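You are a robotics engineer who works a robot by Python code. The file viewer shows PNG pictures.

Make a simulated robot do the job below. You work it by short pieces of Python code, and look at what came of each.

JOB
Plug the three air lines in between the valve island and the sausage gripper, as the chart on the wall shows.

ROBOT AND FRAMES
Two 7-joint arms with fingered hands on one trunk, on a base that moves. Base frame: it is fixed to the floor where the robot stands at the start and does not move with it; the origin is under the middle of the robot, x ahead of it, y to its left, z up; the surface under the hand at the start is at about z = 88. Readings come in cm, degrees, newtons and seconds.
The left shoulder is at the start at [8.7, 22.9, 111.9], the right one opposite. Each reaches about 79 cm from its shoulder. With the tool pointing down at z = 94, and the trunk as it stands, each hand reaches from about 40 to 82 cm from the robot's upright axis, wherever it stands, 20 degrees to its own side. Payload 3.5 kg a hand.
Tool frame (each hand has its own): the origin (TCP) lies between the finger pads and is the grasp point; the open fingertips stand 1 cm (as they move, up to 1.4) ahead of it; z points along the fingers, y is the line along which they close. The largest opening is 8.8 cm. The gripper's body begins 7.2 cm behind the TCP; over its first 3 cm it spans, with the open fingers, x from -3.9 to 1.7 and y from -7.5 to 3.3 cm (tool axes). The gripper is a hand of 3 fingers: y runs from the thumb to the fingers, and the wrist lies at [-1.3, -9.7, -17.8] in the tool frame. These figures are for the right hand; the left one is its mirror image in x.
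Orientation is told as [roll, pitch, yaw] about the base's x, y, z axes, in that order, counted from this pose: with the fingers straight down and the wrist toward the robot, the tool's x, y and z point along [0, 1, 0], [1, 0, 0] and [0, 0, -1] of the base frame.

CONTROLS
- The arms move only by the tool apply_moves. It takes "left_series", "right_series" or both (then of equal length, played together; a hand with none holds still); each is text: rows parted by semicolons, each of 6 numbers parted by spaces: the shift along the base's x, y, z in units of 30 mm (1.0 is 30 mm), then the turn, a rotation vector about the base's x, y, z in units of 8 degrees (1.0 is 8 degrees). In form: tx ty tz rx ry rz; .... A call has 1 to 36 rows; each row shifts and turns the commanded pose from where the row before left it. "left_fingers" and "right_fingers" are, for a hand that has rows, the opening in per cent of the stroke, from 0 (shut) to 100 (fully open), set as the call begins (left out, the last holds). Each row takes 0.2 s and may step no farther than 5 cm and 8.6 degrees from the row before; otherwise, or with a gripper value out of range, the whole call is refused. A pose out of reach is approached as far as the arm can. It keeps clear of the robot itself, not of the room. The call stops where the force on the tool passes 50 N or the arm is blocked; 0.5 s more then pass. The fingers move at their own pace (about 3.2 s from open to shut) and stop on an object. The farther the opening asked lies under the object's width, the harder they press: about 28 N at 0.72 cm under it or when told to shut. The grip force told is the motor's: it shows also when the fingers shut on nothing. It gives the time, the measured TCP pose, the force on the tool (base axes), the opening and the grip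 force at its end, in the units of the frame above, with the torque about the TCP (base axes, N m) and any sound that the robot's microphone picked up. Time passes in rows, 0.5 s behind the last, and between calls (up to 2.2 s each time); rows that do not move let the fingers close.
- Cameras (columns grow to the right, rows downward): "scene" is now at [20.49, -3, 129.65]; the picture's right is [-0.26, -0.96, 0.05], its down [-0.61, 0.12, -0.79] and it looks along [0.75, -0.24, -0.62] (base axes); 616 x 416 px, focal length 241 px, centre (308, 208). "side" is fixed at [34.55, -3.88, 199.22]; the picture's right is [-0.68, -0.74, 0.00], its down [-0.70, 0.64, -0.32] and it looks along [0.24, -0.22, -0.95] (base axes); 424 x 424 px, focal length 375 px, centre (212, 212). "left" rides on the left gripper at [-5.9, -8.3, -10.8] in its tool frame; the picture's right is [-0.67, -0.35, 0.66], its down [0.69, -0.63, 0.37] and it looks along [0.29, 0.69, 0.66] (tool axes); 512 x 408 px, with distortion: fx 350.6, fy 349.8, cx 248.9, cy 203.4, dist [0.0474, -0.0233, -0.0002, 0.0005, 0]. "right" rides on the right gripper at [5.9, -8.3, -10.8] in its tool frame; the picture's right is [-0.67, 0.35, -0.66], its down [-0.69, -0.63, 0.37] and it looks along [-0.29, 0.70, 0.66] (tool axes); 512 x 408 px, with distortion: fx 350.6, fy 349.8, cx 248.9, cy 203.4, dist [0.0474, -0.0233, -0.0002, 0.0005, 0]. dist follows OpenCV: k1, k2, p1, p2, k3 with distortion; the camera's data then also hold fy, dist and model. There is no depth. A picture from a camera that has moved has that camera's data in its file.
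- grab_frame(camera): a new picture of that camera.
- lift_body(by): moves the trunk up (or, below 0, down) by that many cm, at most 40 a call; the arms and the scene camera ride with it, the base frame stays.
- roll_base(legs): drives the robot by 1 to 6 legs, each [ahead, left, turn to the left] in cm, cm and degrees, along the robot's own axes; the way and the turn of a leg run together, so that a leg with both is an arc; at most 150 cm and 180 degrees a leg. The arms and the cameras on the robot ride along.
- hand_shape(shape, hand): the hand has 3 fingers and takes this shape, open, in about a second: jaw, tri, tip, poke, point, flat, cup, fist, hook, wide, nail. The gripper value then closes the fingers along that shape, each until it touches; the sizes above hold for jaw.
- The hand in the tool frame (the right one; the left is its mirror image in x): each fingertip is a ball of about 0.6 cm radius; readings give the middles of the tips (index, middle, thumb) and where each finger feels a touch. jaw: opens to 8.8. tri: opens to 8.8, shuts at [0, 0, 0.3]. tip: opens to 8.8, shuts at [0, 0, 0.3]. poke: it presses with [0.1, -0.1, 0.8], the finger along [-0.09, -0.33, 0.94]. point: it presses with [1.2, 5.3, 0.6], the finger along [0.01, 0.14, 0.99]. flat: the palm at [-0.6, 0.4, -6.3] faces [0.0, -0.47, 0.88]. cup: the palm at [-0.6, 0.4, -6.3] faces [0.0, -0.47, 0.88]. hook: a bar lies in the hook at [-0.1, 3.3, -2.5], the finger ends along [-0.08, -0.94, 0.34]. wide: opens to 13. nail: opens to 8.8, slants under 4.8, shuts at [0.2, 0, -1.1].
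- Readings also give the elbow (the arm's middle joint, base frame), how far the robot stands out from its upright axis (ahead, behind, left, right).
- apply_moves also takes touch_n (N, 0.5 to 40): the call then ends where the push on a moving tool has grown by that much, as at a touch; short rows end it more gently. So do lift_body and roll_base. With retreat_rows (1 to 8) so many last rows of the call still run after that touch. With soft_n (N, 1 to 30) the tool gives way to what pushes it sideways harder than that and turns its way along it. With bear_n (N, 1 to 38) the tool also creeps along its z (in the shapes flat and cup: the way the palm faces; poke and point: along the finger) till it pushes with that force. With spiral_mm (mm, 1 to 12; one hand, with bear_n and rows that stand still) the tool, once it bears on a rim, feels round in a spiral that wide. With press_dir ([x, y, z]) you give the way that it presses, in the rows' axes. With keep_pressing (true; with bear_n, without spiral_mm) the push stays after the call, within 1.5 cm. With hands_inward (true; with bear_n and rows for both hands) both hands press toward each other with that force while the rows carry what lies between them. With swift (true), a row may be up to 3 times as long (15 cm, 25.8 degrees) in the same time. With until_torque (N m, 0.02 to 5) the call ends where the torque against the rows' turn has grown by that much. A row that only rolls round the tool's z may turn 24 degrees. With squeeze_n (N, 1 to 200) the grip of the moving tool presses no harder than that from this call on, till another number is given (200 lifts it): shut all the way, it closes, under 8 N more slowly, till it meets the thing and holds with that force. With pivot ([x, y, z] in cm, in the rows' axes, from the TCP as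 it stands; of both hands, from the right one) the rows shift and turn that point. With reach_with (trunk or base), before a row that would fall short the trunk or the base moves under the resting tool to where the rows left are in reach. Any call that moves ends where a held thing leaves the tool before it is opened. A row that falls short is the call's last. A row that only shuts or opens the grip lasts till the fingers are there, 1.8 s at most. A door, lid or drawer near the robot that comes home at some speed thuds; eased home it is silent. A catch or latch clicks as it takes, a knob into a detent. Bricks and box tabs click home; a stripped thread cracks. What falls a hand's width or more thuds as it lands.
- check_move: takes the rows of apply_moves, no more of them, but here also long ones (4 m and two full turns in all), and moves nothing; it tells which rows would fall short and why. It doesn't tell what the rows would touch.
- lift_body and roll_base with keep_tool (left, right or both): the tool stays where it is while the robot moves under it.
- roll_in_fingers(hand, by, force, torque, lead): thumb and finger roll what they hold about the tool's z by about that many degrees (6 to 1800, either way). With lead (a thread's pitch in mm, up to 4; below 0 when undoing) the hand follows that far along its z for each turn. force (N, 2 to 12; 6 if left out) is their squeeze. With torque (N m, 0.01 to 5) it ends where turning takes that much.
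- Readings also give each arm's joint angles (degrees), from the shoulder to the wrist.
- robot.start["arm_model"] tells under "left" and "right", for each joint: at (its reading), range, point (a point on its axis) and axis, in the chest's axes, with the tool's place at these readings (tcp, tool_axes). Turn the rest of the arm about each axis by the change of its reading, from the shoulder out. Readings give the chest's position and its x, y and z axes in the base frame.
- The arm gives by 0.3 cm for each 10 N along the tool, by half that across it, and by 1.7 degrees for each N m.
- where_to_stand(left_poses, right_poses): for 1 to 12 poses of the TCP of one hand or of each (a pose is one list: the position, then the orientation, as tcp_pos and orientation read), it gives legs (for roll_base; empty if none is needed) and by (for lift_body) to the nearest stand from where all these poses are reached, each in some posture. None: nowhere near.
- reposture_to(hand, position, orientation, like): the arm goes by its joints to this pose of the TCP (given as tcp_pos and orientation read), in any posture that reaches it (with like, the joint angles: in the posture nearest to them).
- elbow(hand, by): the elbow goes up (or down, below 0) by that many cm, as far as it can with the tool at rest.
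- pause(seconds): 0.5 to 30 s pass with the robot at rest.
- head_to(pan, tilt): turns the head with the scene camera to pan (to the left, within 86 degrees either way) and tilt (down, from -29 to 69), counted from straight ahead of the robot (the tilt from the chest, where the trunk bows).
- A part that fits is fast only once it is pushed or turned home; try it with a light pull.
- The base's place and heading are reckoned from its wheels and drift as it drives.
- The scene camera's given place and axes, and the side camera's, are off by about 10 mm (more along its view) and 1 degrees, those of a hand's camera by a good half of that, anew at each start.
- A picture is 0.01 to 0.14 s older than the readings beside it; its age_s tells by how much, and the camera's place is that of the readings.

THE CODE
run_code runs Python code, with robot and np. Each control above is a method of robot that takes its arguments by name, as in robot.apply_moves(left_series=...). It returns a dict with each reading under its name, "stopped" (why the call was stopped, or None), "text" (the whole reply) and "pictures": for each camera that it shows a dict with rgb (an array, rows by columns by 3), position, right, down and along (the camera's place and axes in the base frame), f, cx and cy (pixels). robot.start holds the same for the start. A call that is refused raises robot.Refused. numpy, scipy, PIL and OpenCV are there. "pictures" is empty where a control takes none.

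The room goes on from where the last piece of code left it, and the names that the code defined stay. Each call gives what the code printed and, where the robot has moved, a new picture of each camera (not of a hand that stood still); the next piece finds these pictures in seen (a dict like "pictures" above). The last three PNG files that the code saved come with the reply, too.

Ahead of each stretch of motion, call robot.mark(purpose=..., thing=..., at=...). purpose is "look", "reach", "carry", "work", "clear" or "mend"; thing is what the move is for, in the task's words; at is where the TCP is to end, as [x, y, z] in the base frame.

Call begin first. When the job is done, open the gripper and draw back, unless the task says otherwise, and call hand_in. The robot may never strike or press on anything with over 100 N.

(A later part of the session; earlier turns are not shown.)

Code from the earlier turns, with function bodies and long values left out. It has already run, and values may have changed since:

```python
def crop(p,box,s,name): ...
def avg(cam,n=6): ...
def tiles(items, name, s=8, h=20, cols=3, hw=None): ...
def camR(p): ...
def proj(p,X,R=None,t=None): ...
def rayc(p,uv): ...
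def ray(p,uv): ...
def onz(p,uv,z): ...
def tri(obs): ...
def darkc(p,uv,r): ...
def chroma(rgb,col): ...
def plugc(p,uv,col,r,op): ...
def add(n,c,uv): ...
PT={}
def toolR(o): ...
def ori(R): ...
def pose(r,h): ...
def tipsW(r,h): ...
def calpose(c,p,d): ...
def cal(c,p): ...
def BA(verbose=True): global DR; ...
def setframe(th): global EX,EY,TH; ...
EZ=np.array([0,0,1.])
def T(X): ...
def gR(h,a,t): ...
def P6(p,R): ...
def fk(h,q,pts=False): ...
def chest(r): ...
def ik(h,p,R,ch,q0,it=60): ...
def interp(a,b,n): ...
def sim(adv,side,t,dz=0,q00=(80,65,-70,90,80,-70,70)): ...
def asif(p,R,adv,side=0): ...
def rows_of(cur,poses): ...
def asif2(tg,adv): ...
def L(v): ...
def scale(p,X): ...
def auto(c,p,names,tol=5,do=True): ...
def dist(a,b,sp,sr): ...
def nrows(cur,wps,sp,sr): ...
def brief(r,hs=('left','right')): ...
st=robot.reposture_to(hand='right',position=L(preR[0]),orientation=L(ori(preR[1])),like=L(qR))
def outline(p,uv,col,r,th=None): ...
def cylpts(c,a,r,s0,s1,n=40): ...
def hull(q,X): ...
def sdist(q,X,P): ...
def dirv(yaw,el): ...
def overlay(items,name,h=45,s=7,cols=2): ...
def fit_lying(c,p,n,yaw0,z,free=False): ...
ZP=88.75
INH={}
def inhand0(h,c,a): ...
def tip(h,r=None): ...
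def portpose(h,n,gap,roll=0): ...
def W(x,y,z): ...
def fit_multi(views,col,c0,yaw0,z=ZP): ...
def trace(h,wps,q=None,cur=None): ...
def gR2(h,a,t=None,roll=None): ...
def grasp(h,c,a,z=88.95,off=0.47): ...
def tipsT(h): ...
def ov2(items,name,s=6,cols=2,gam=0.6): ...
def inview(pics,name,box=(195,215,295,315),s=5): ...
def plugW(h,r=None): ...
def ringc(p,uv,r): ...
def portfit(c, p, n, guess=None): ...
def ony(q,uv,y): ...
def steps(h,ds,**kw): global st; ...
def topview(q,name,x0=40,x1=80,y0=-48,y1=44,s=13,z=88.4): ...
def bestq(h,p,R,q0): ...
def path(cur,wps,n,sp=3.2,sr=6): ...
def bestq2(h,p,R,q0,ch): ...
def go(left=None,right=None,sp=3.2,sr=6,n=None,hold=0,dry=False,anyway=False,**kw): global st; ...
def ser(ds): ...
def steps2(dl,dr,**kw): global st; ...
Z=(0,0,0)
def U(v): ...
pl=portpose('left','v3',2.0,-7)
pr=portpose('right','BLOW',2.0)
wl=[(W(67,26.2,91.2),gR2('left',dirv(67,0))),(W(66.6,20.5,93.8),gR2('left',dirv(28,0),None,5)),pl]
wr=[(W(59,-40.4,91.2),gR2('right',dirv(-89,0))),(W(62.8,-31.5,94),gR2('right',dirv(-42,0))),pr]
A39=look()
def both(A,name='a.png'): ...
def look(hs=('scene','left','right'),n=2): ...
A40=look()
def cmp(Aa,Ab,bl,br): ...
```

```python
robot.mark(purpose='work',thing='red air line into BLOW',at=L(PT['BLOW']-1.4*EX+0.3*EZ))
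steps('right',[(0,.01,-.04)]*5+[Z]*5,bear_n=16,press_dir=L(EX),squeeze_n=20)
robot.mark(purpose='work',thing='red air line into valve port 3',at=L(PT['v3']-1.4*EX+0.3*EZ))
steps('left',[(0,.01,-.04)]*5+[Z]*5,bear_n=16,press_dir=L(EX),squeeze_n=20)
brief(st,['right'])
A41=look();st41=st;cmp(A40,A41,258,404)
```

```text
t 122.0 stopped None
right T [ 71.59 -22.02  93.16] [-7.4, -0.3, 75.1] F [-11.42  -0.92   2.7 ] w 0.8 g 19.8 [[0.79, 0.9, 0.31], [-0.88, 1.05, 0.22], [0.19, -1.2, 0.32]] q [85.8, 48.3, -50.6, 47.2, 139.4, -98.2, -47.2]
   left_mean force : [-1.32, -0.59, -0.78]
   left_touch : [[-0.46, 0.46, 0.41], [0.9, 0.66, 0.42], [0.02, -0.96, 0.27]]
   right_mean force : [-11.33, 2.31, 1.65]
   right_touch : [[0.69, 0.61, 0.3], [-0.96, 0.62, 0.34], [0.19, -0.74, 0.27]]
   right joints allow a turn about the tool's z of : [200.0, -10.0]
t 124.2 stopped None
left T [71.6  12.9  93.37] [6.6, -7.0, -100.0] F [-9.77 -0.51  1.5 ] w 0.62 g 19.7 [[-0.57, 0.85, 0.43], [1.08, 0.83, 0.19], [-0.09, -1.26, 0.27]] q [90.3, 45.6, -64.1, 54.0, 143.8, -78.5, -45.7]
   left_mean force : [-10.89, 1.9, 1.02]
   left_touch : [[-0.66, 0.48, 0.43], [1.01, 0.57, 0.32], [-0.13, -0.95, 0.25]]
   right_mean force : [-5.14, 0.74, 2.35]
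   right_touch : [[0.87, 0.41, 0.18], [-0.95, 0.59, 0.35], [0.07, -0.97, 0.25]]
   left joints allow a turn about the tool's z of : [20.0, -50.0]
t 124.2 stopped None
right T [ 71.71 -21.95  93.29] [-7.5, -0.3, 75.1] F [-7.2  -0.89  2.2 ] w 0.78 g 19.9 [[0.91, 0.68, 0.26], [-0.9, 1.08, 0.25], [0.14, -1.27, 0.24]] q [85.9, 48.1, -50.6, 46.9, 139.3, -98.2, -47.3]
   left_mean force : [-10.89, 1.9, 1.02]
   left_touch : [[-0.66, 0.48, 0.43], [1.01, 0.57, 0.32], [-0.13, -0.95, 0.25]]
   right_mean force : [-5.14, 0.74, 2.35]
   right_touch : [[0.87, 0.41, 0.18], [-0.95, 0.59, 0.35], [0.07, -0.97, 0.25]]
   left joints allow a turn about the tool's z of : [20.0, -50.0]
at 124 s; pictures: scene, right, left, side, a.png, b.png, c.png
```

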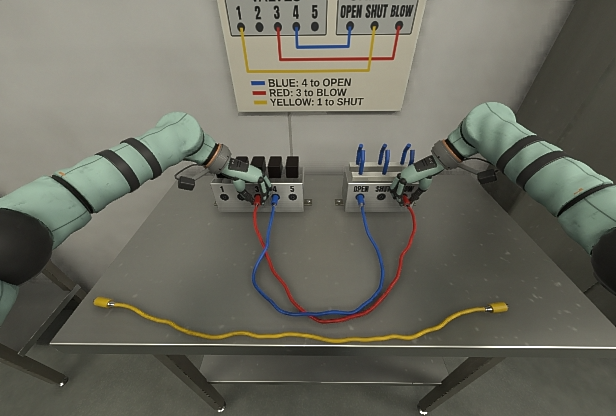

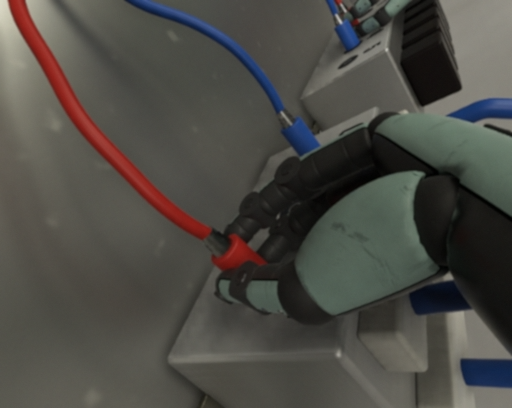

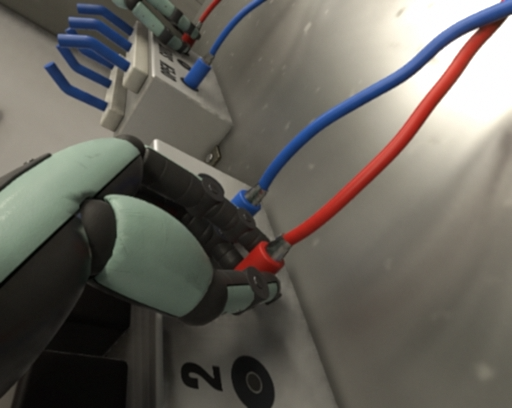

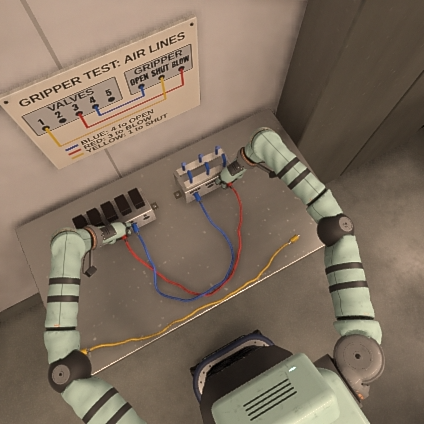

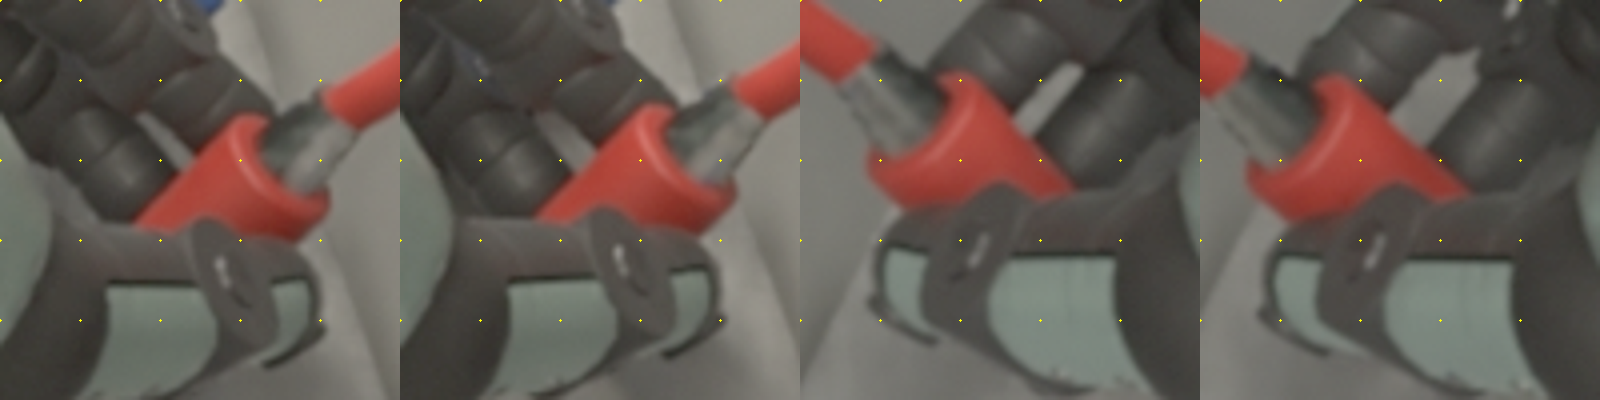

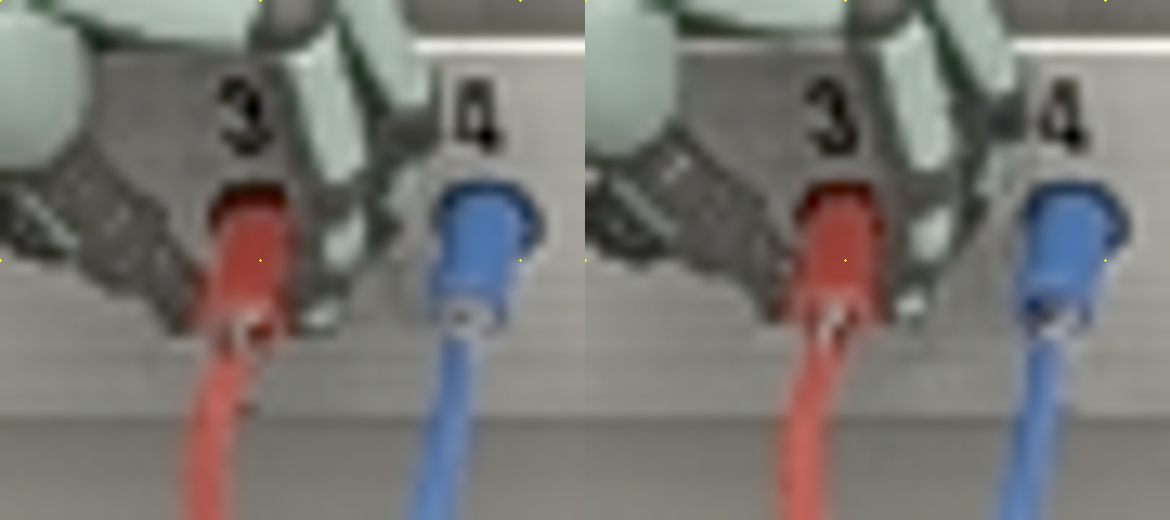

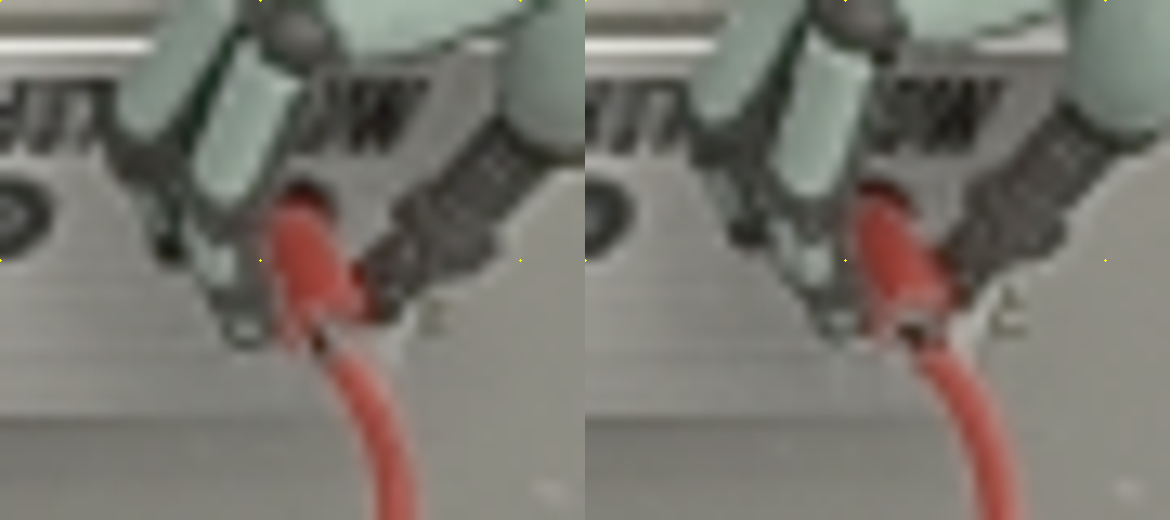

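```python
robot.mark(purpose='work',thing='red air line into BLOW',at=L(PT['BLOW']-1.4*EX+0.3*EZ))
steps('right',[(0,.12,0),(0,.1,0),(0,.06,0)]+[Z]*3,bear_n=17,press_dir=L(EX),squeeze_n=22)
robot.mark(purpose='work',thing='red air line into valve port 3',at=L(PT['v3']-1.4*EX+0.3*EZ))
steps('left',[(0,.1,-.03),(0,.08,-.03),(0,.05,0)]+[Z]*3,bear_n=17,press_dir=L(EX),squeeze_n=22)
A42=look();st42=st;cmp(A41,A42,258,404)
```

```text
t 125.7 stopped None
right T [ 72.08 -21.66  93.22] [-7.3, -0.2, 75.1] F [-15.28  -1.17   1.5 ] w 0.83 g 22.2 [[0.29, 0.85, 0.3], [-0.81, 0.93, 0.2], [0.2, -1.13, 0.23]] q [86.6, 46.9, -50.7, 44.8, 139.3, -98.9, -47.8]
   left_mean force : [-8.19, 2.35, 0.26]
   left_touch : [[-0.56, 0.5, 0.39], [0.94, 0.55, 0.32], [-0.01, -0.91, 0.3]]
   right_mean force : [-12.9, 1.7, 0.81]
   right_touch : [[0.3, 0.69, 0.28], [-0.69, 0.59, 0.36], [0.16, -0.79, 0.3]]
   right joints allow a turn about the tool's z of : [200.0, -10.0]
   heard : snap
t 127.2 stopped None
left T [71.82 13.05 93.42] [6.6, -7.0, -100.0] F [-14.91  -2.63   0.  ] w 0.62 g 21.7 [[-0.57, 0.85, 0.43], [0.88, 1.05, 0.38], [0.16, -1.31, 0.26]] q [90.4, 44.7, -63.7, 51.9, 144.3, -79.6, -46.5]
   left_mean force : [-14.24, 0.76, 1.63]
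   left_touch : [[-0.57, 0.54, 0.32], [0.86, 0.58, 0.23], [-0.03, -0.92, 0.3]]
   right_mean force : [-11.75, 1.55, 0.37]
   right_touch : [[0.21, 0.68, 0.32], [-0.71, 0.66, 0.34], [0.1, -0.83, 0.23]]
   left joints allow a turn about the tool's z of : [20.0, -50.0]
   heard : snap
at 127 s; pictures: scene, side, a.png, b.png, c.png
```

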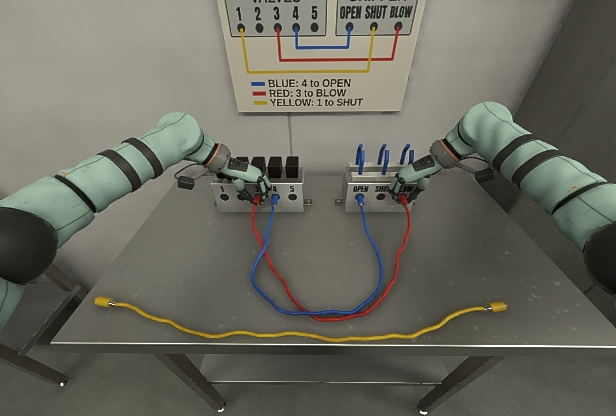

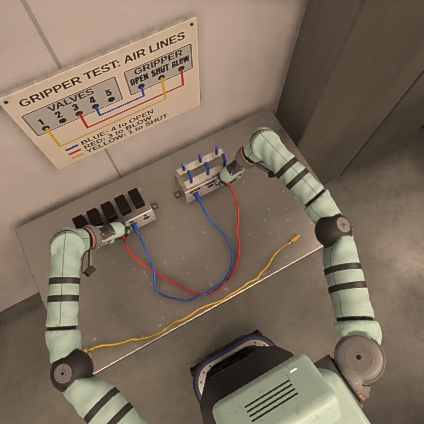

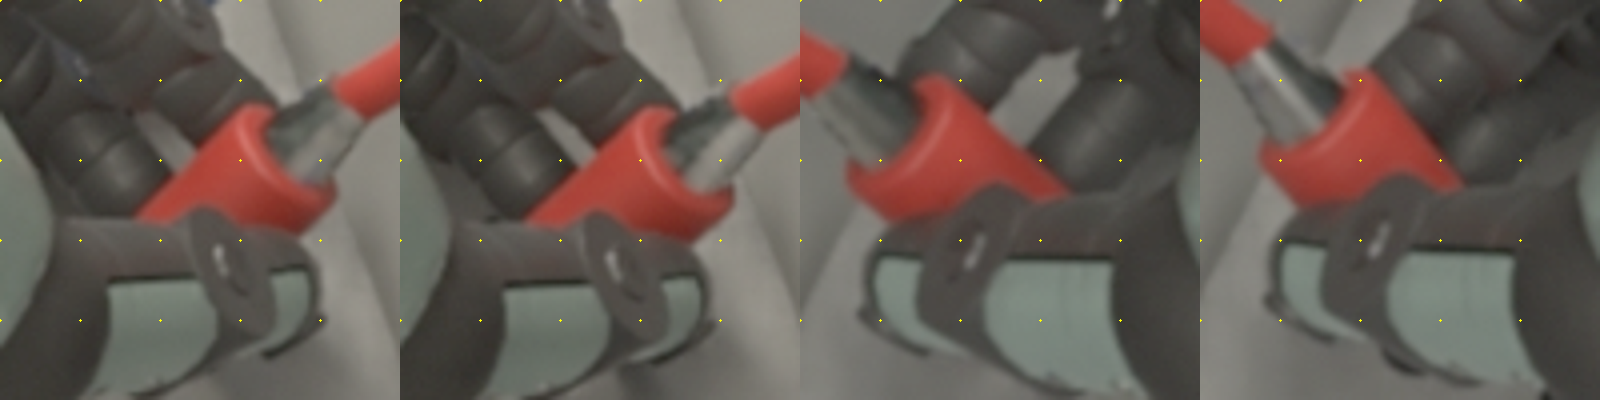

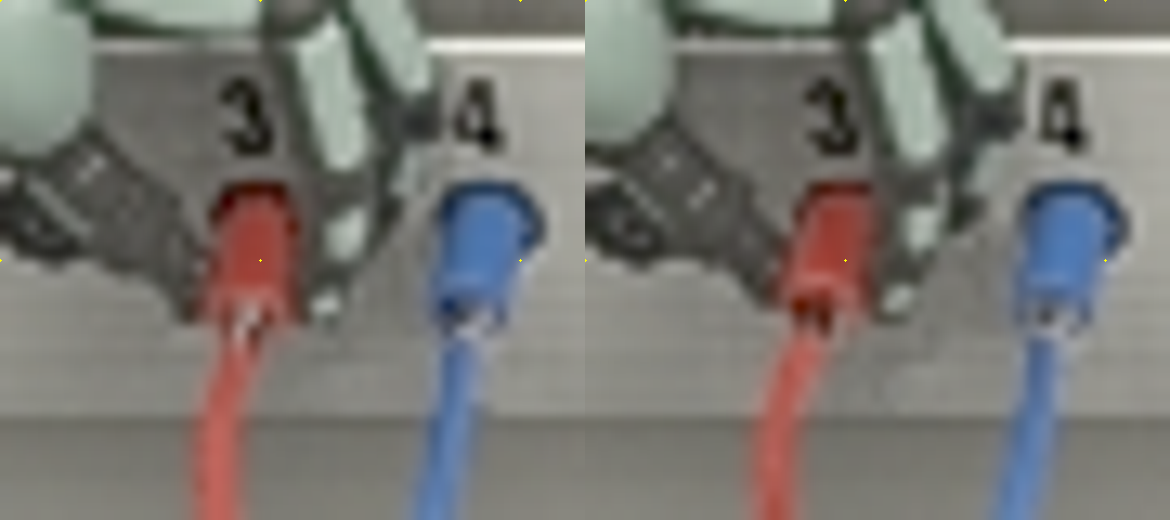

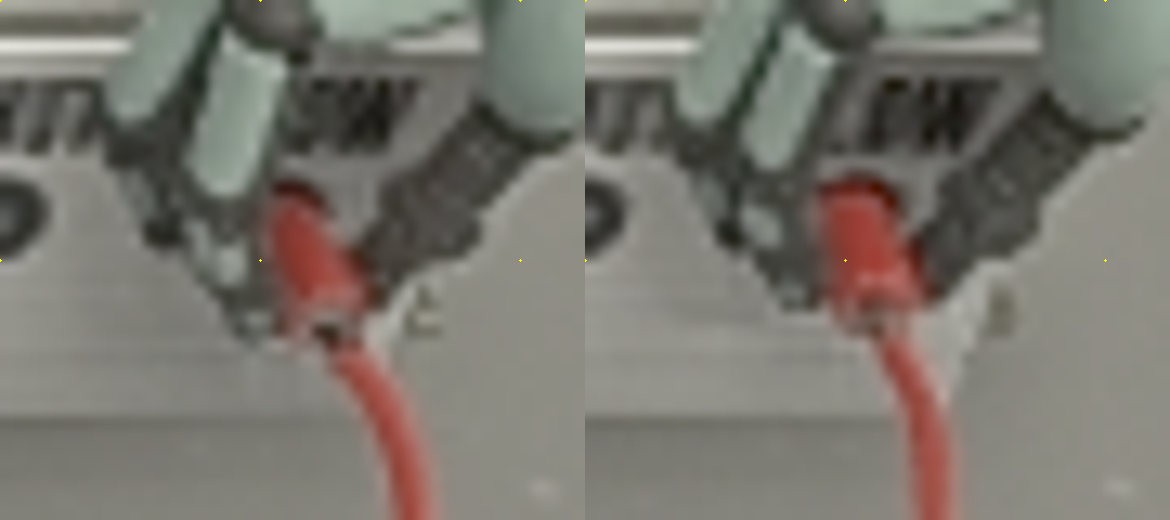

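```python
robot.mark(purpose='work',thing='red air line, light pull',at=L(np.array(st['left_tcp_pos'])-1.0*EX))
steps2([(-.4,0,.03),(-.35,-.02,.03),(-.3,-.02,.02),(-.2,0,0),Z,Z],[(-.4,-.04,.03),(-.35,-.04,.03),(-.3,-.04,.02),(-.2,0,0),Z,Z],squeeze_n=14)
A43=look();st43=st;cmp(A42,A43,258,404)
qs=cal('scene',A43['scene'])
cL,yL_,o1=fit_multi([qs],'y',onz(qs,(101,303),ZP),80);cR_,yR_,o2=fit_multi([qs],'y',onz(qs,(501,309),ZP),-80)
```

```text
t 128.8 stopped None
left T [71.01 13.06 93.25] [6.5, -7.0, -99.9] F [-3.   -3.23 -0.2 ] w 0.63 g 13.6 [[-0.62, 0.74, 0.41], [0.88, 1.05, 0.38], [0.48, -1.18, 0.25]] q [89.4, 48.2, -63.7, 59.3, 142.7, -76.8, -44.0]
right T [ 71.2  -22.08  93.18] [-7.3, -0.2, 75.1] F [ 6.94 -1.34 -0.4 ] w 0.83 g 14.4 [[0.4, 0.84, 0.26], [-0.91, 1.01, 0.27], [-0.53, -1.32, 0.22]] q [84.2, 50.6, -50.2, 52.8, 138.7, -96.7, -45.1]
   left_mean force : [0.43, -1.44, 0.7]
   left_touch : [[-0.42, 0.59, 0.39], [0.92, 0.71, 0.34], [0.41, -0.78, 0.27]]
   right_mean force : [3.1, -3.48, 0.44]
   right_touch : [[0.4, 0.53, 0.23], [-1.0, 0.6, 0.3], [-0.51, -0.88, 0.28]]
   left joints allow a turn about the tool's z of : [20.0, -50.0]
   right joints allow a turn about the tool's z of : [170.0, -20.0]
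y [47.99 36.52 88.75] 80.40038884926052
y [ 47.59 -31.91  88.75] -80.2393841531302
at 129 s; pictures: scene, right, left, side, a.png, b.png, c.png
```

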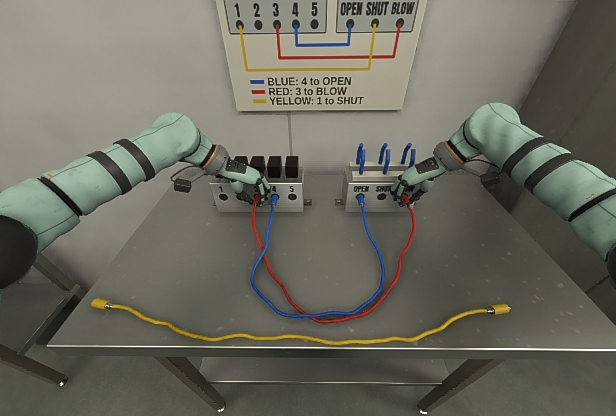

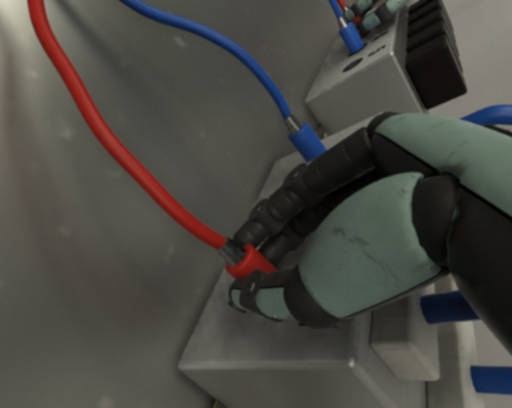

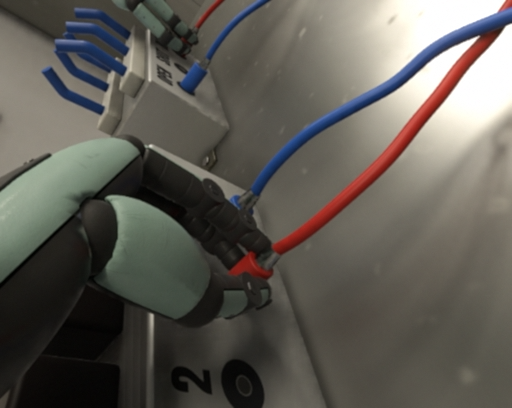

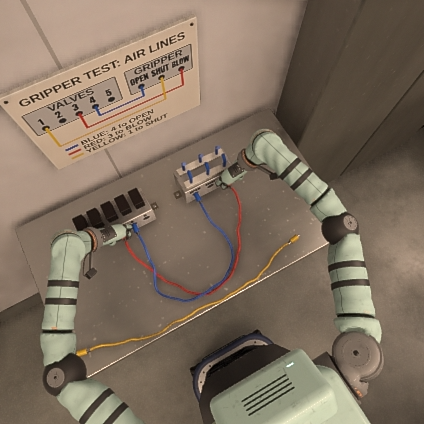

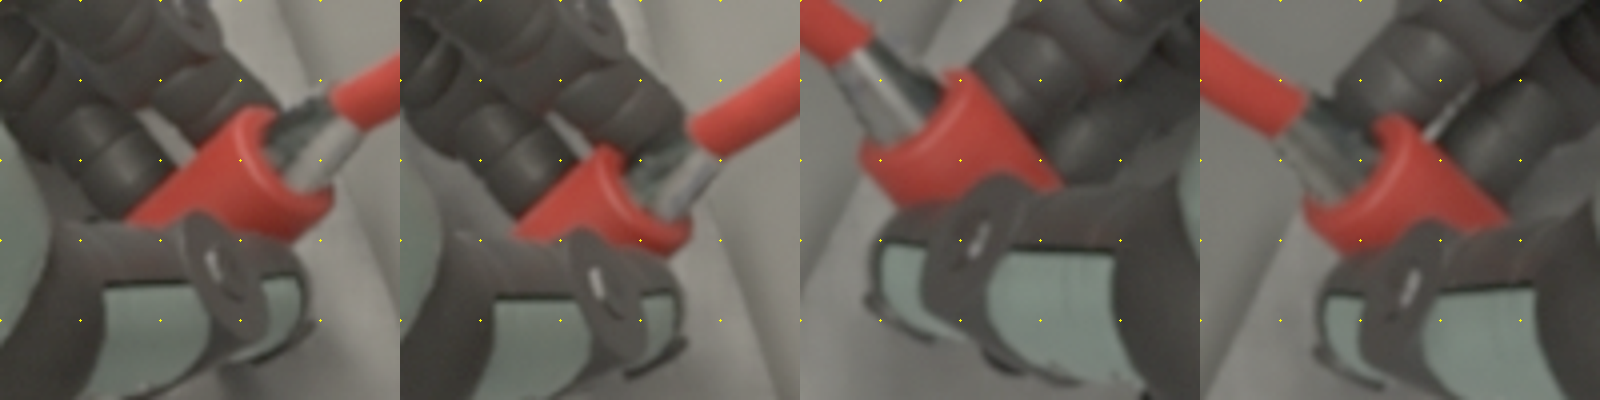

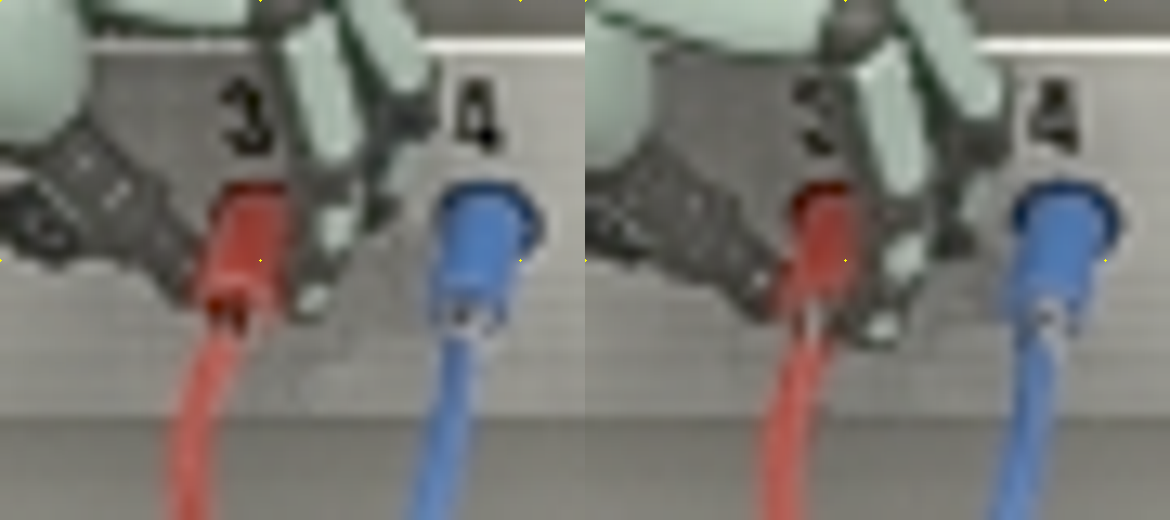

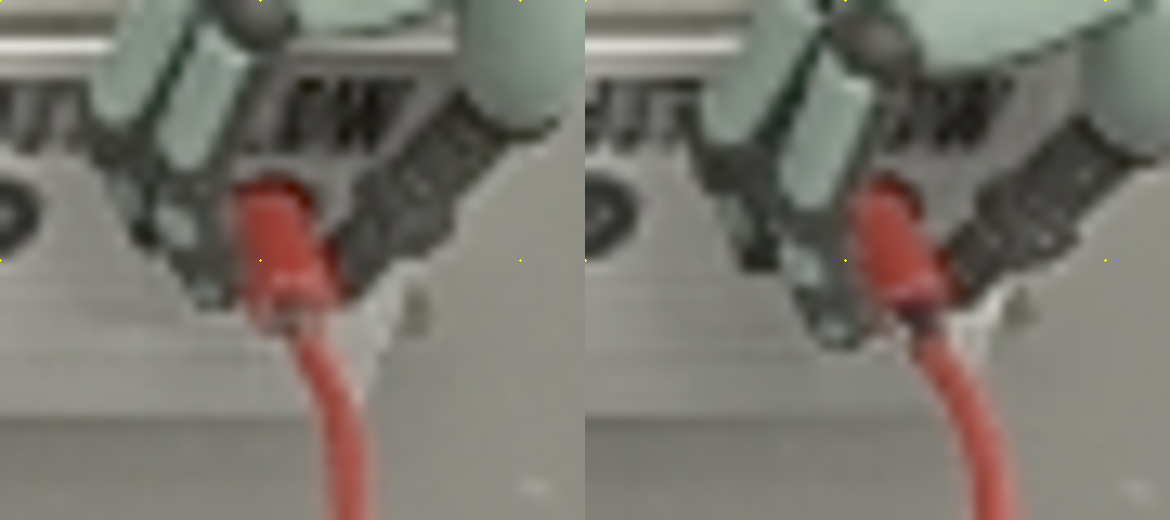

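```python
steps2([(-.15,-.05,0),(-.15,-.05,0),(-.05,0,0),Z,Z],[(.15,.05,0),(.05,0,0),Z,Z,Z],right_fingers=36)
A44=look();st44=st;cmp(A43,A44,258,404)
```

```text
t 130.9 stopped None
left T [70.77 13.02 93.33] [6.5, -6.9, -100.1] F [ 1.17 -3.83  1.1 ] w 0.73 g 13.9 [[-0.38, 0.67, 0.28], [0.88, 1.05, 0.38], [0.19, -1.18, 0.2]] q [89.1, 48.6, -63.7, 60.2, 142.5, -76.4, -43.9]
right T [ 71.05 -21.63  93.23] [-7.4, -0.2, 75.3] F [ 0.58  0.56 -0.5 ] w 3.31 g 0.1 [[0.46, 2.14, 0.28], [-1.0, 2.2, 0.33], [-0.03, -2.31, 0.21]] q [84.4, 50.2, -50.3, 52.4, 138.8, -96.9, -45.1]
   left_mean force : [-0.67, -3.91, 0.62]
   left_touch : [[-0.17, 0.5, 0.44], [0.89, 0.66, 0.41], [0.07, -0.87, 0.33]]
   right_mean force : [0.07, 0.27, 0.02]
   left joints allow a turn about the tool's z of : [30.0, -190.0]
   right joints allow a turn about the tool's z of : [170.0, -20.0]
at 131 s; pictures: scene, right, side, a.png, b.png, c.png
```

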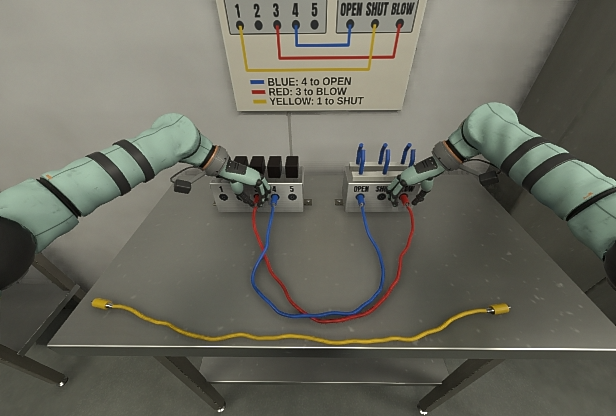

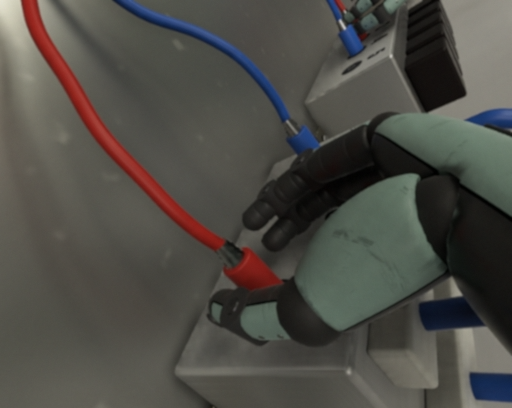

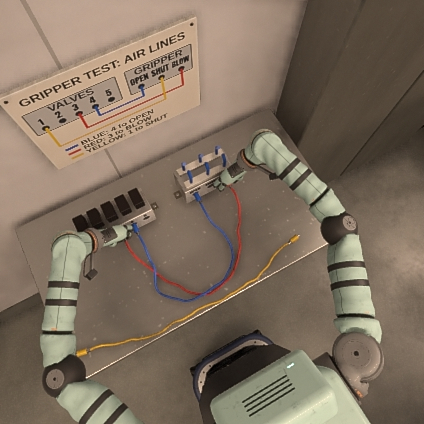

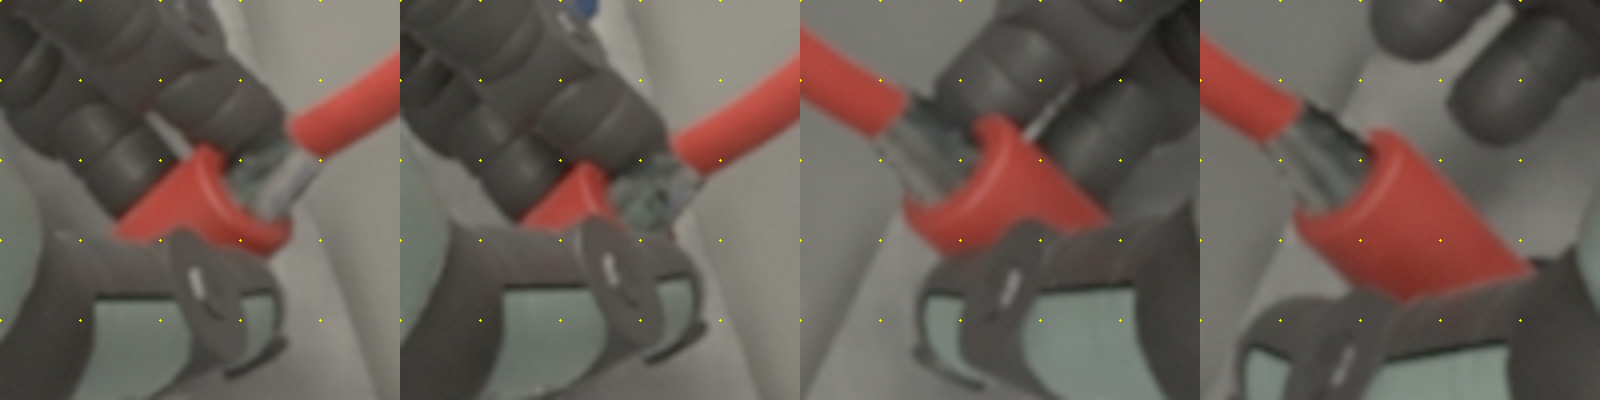

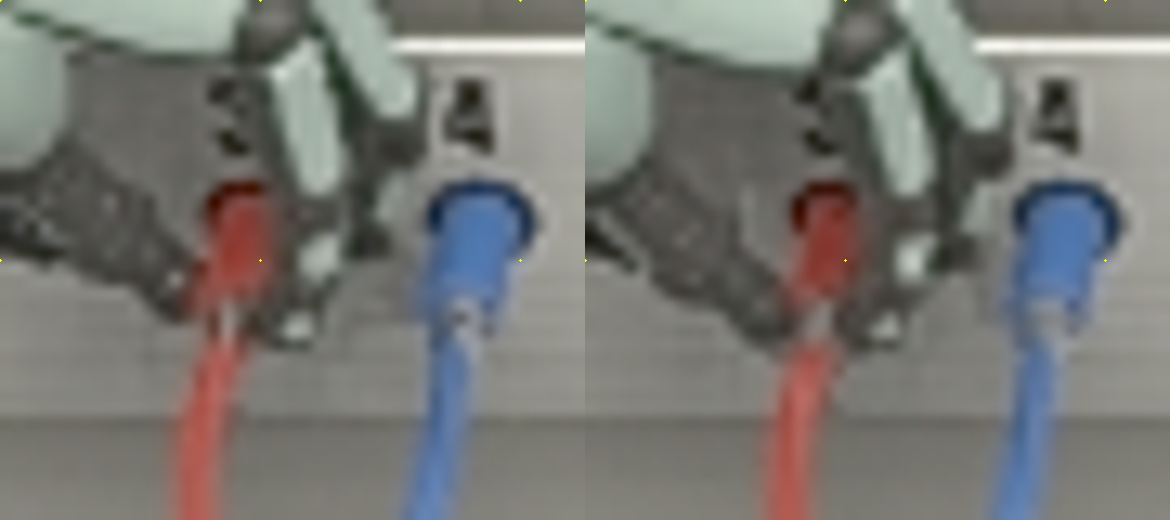

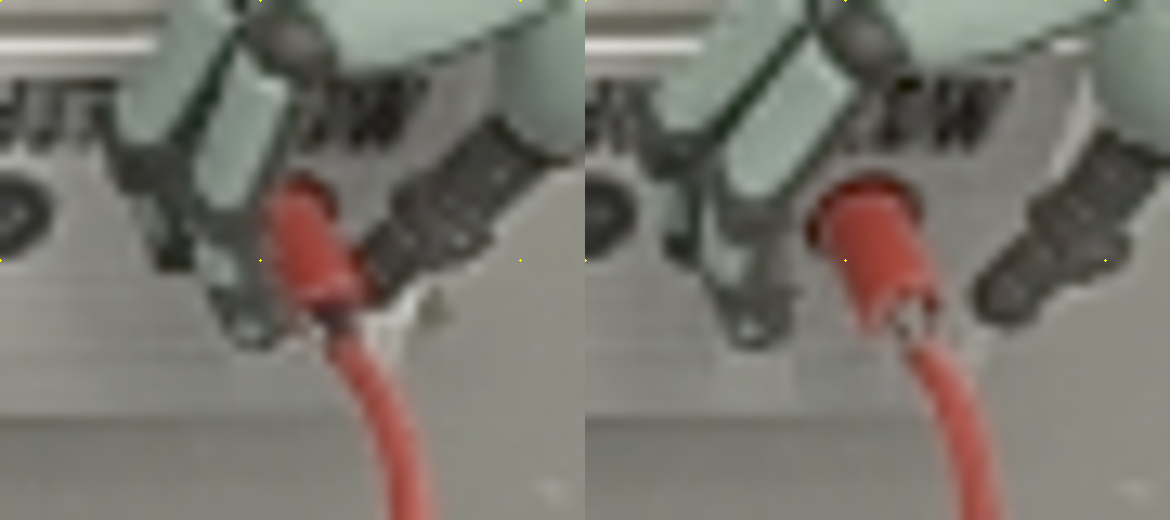

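```python
robot.mark(purpose='clear',thing='red air line',at=L(np.array(st['left_tcp_pos'])+W(0,0,2.8)))
steps2([(0,.05,0),(0,.1,0),(0,.05,.2),(-.1,0,.9),(-.4,0,1.8)],[(0,0,.2),(0,0,.5),(-.1,0,.7),(-.2,0,.8),(-.4,0,.9)],left_fingers=24)
qs=cal('scene',avg('scene',2))
cL,yL_,o1=fit_multi([qs],'y',cL,80);cR_,yR_,o2=fit_multi([qs],'y',cR_,-80)
PT['yL2']=cL;PT['yR2']=cR_
hL=grasp('left',cL,dirv(78,0),z=93.5);hR=grasp('right',cR_,dirv(-78,0),z=93.5)
robot.mark(purpose='reach',thing='yellow air line, both plugs',at=L(hL[0]))
r=go(left=[(W(65,19,98),gR2('left',dirv(25,0))),hL],right=[(W(64,-24.5,98),gR2('right',dirv(-25,0))),hR],sp=3,sr=7,left_fingers=38,right_fingers=38)
if r:
    A45=look(n=3);st45=st
    fl=fit_lying('left',A45['left'],'yL2',78,ZP);fr=fit_lying('right',A45['right'],'yR2',-78,ZP);overlay([fl,fr],'a.png',h=55,s=5)
    crop(A45['scene'],(200,170,430,230),5,'b.png');print(T(hL[0]),T(hR[0]))
```

```text
t 132.4 stopped None
left T [70.24 13.38 96.2 ] [6.4, -7.1, -99.9] F [ 0.99 -0.26  0.  ] w 2.24 g 0.0 [[-0.44, 1.75, 0.27], [0.86, 1.73, 0.38], [-0.07, -1.67, 0.24]] q [91.2, 50.6, -63.0, 62.3, 143.3, -78.5, -40.3]
right T [ 70.46 -21.57  96.23] [-7.4, -0.2, 75.3] F [-0.15  0.17  1.2 ] w 3.31 g 0.1 [[0.46, 2.14, 0.28], [-1.0, 2.2, 0.33], [-0.03, -2.31, 0.21]] q [86.4, 52.3, -49.9, 55.1, 140.6, -99.4, -41.0]
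   left joints allow a turn about the tool's z of : [30.0, -180.0]
   right joints allow a turn about the tool's z of : [170.0, -20.0]
y [48.01 36.51 88.75] 81.25146727538326
y [ 47.59 -31.84  88.75] -81.23147079136923
t 136.1 stopped None
left T [47.82 35.88 93.36] [6.8, -2.2, -26.2] F [-0.05 -0.63  0.1 ] w 3.25 g 0.1 [[-0.48, 2.19, 0.27], [0.94, 2.34, 0.35], [0.16, -2.32, 0.18]] q [84.4, 117.4, -80.5, 138.9, 78.7, -50.0, 57.8]
right T [ 47.7  -31.61  93.46] [-6.8, -2.1, -2.3] F [ 0.29 -0.75  0.4 ] w 3.46 g 0.0 [[0.58, 2.28, 0.27], [-0.96, 2.33, 0.29], [-0.01, -2.4, 0.12]] q [62.0, 113.0, -53.9, 142.0, 78.3, -56.7, 69.3]
   left joints allow a turn about the tool's z of : [110.0, -70.0]
   right joints allow a turn about the tool's z of : [10.0, -120.0]
yL2 [47.98 36.32 88.75] [78.36  0.74  2.52] 105 0.4574760990961186
yR2 [ 47.47 -31.81  88.75] [-80.44   0.74   2.52] 153 0.33170075833952734
[48.01 36.03 93.5 ] [ 47.59 -31.36  93.5 ]
at 136 s; pictures: scene, right, left, side, a.png, b.png
```

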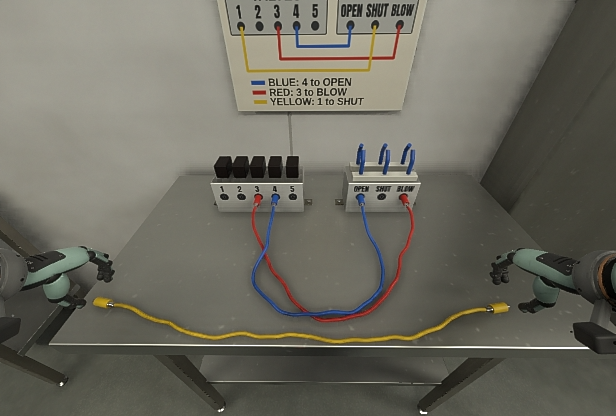

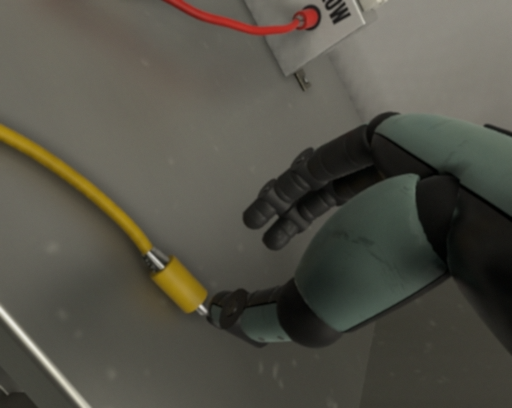

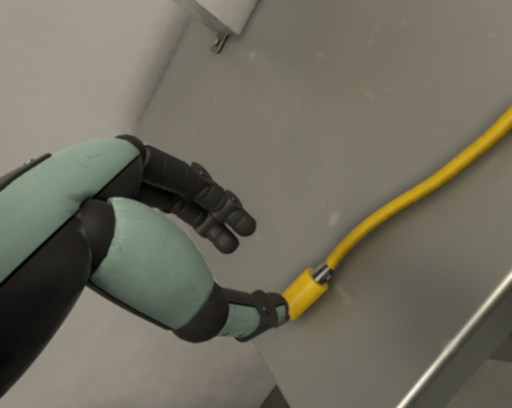

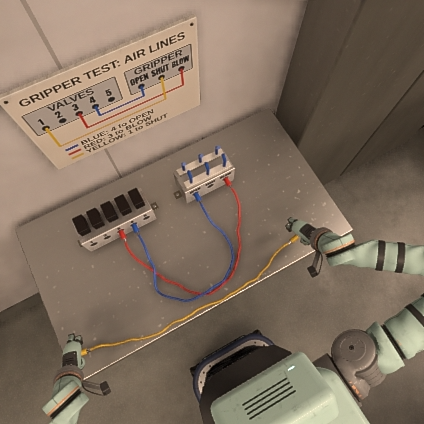

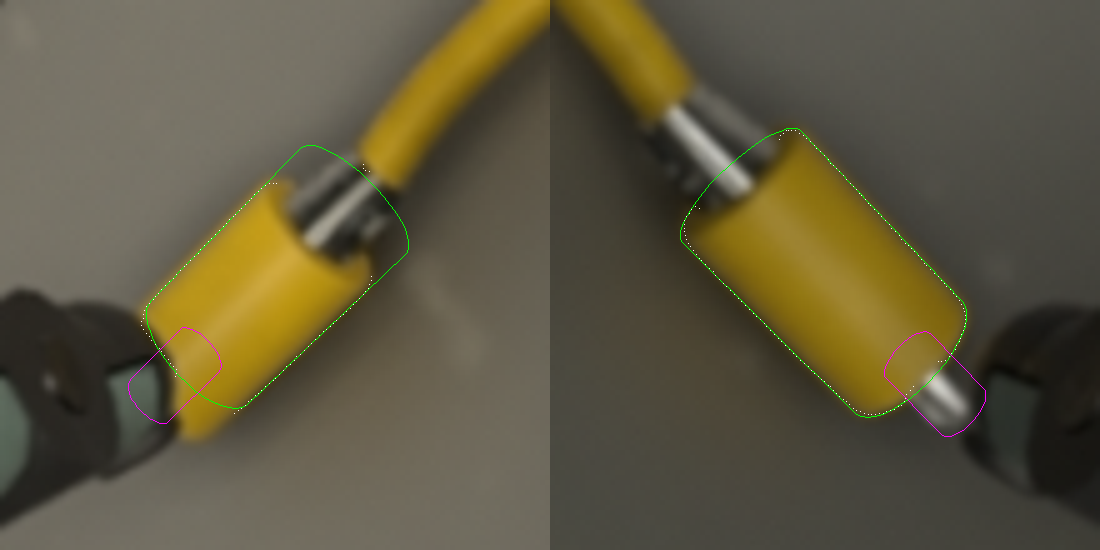

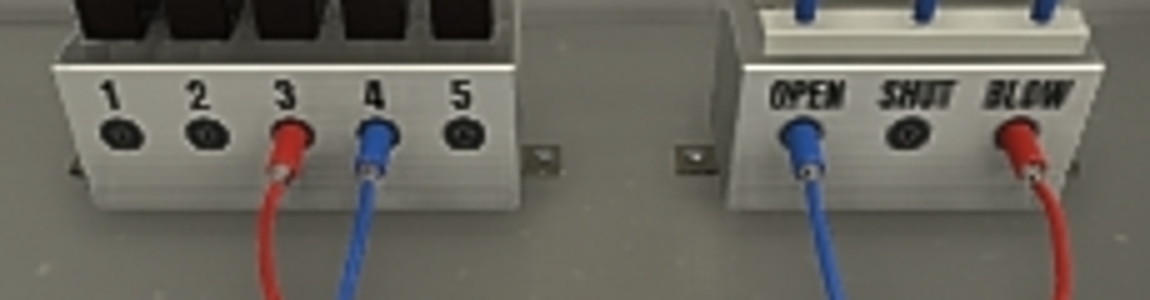

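```python
PT['yL2']=fl[1]+0.55*fl[2];fl=fit_lying('left',A45['left'],'yL2',78,ZP)
assert np.linalg.norm(fl[1]-PT['yL2'])<0.3
gL=grasp('left',fl[1],fl[2],z=88.98,off=0.33);gRr=grasp('right',fr[1],fr[2],z=89.03,off=0.36)
gL=(gL[0]+0.1*gL[1][:,1],gL[1]);gRr=(gRr[0]+0.05*gRr[1][:,1],gRr[1])
robot.mark(purpose='reach',thing='yellow air line, both plugs',at=L(gL[0]))
r=go(left=[gL],right=[gRr],n=6);print(T(gL[0]),T(gRr[0]));tipsT('left');tipsT('right')
A46=look(('left','right'));st46=st
ov2([(cal('left',A46['left']),fl[1],fl[2],tipsW(st,'left'),60),(cal('right',A46['right']),fr[1],fr[2],tipsW(st,'right'),60)],'a.png')
for h,f in(('left',fl),('right',fr)):
    p,R=pose(st,h);print(R.T@(f[1]-p),R.T@f[2])
```

```text
yL2 [48.09 36.84 88.75] [77.78  0.74  2.52] 115 0.3462296995221352
t 137.8 stopped None
left T [48.41 36.58 89.25] [7.3, -2.0, -26.2] F [-0.61  0.36  3.  ] w 3.31 g 0.1 [[-0.48, 2.19, 0.27], [0.94, 2.34, 0.35], [0.16, -2.32, 0.18]] q [79.1, 113.4, -84.4, 136.9, 64.9, -45.3, 63.8]
right T [ 47.39 -31.39  89.07] [-6.9, -1.7, -4.2] F [0.58 0.15 1.1 ] w 3.47 g 0.0 [[0.58, 2.28, 0.27], [-0.96, 2.33, 0.29], [-0.05, -2.27, 0.23]] q [56.7, 107.6, -57.0, 142.6, 65.1, -58.7, 79.4]
   left_touch : [None, None, [-0.2, -2.64, 0.99]]
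   right_touch : [None, None, [0.24, -2.5, 1.04]]
   left joints allow a turn about the tool's z of : [10.0, -70.0]
   right joints allow a turn about the tool's z of : [10.0, -290.0]
[48.21 36.47 88.98] [ 47.56 -31.43  89.03]
tips [[50.47, 35.69, 89.0], [50.91, 37.04, 89.1], [46.19, 37.24, 89.01]]
touch [None, None, [45.85, 37.05, 88.15]]
tips [[49.55, -30.46, 88.8], [49.86, -31.96, 88.97], [45.18, -31.86, 88.78]]
touch [None, None, [44.94, -31.7, 87.94]]
[ 0.12 -0.39  0.51] [0.99 0.   0.13]
[-0.39  0.    0.37] [-0.99 -0.01  0.12]
at 138 s; pictures: scene, right, left, side, a.png
```

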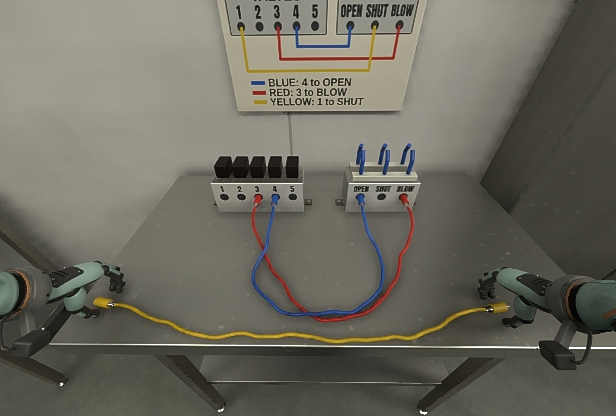

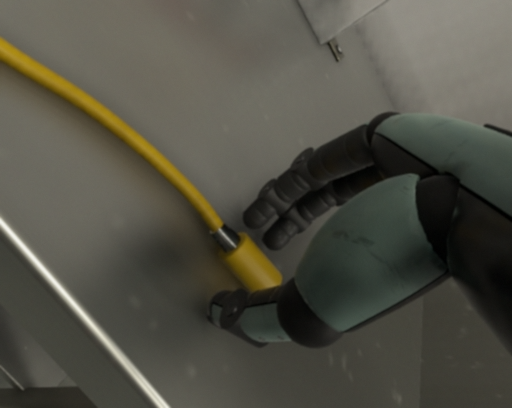

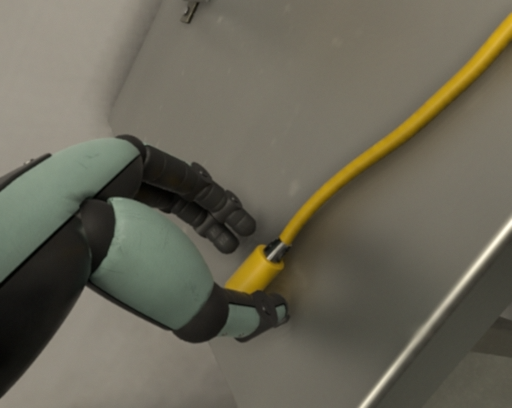

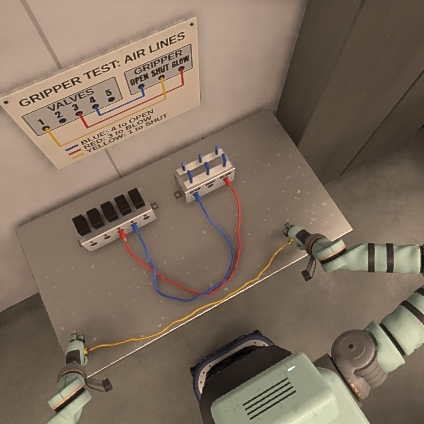

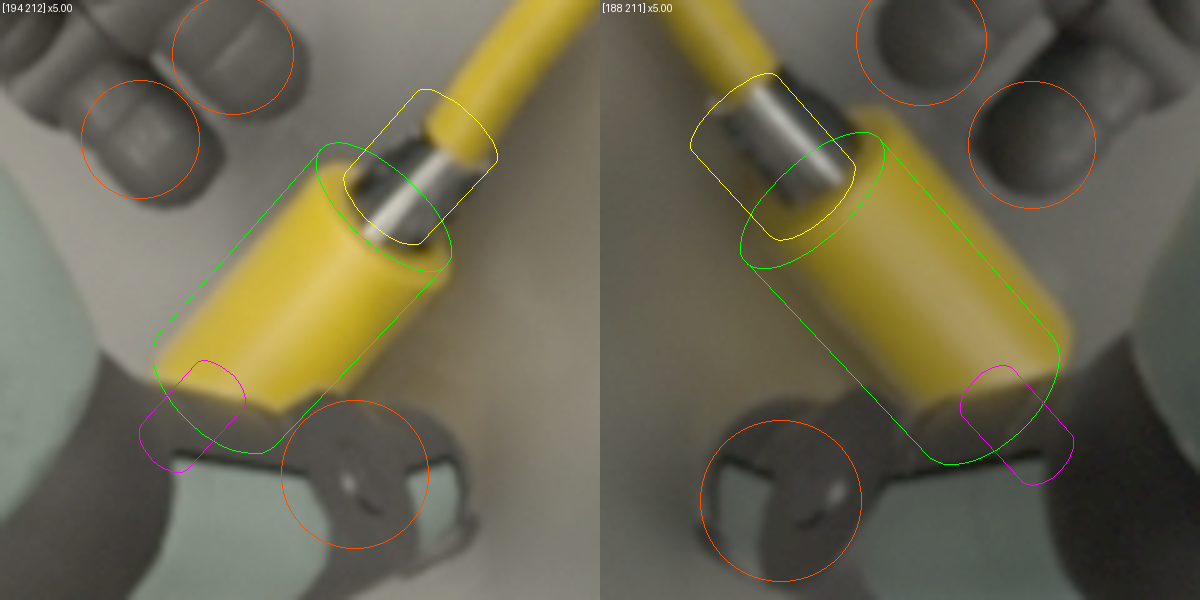

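```python
steps2([(-.1,.02,0)]+[Z]*6,[(.18,.03,-.03)]+[Z]*6,left_fingers=0,right_fingers=0,squeeze_n=12)
A47=look(('left','right'));st47=st
def inh_from_tips(h,off):
    t=np.array(st[h+'_fingertips']);s=1 if h=='left' else -1
    k=(t[1,1]-t[0,1])/1.45; yf=t[0,1]+k*.5
    INH[h]=(np.array([s*off,(yf+t[2,1])/2+k*off*.6,0.42]),U([s*.992,k*.6,.122]));print(INH[h])
inh_from_tips('left',.42);inh_from_tips('right',.42)
ov2([(cal(h,A47[h]),*plugW(h),[],50) for h in('left','right')],'a.png')
```

```text
t 139.7 stopped None
left T [48.01 36.62 89.14] [7.3, -2.0, -26.2] F [-1.12 -0.08  1.6 ] w 0.95 g 12.1 [[-0.43, 0.82, 0.24], [0.96, 0.93, 0.45], [0.07, -1.27, 0.22]] q [79.0, 113.6, -84.5, 137.1, 64.8, -45.2, 63.9]
right T [ 47.52 -31.21  89.15] [-7.0, -1.7, -4.2] F [-0.75  0.53  6.  ] w 0.68 g 11.9 [[0.52, 1.0, 0.29], [-0.9, 0.83, 0.44], [-0.02, -1.37, 0.31]] q [56.9, 107.2, -56.9, 142.2, 65.7, -59.0, 79.1]
   left_mean force : [-0.48, 0.3, 2.14]
   left_touch : [[-0.46, 0.64, 0.31], [0.87, 0.43, 0.41], [0.04, -0.97, 0.28]]
   right_mean force : [-1.54, 0.12, 5.06]
   right_touch : [[0.46, 0.48, 0.3], [-0.89, 0.35, 0.41], [0.02, -1.19, 0.57]]
   left joints allow a turn about the tool's z of : [10.0, -70.0]
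   right joints allow a turn about the tool's z of : [10.0, -290.0]
(array([ 0.42, -0.19,  0.42]), array([0.99, 0.05, 0.12]))
(array([-0.42, -0.24,  0.42]), array([-0.99, -0.07,  0.12]))
at 140 s; pictures: scene, right, left, side, a.png
```

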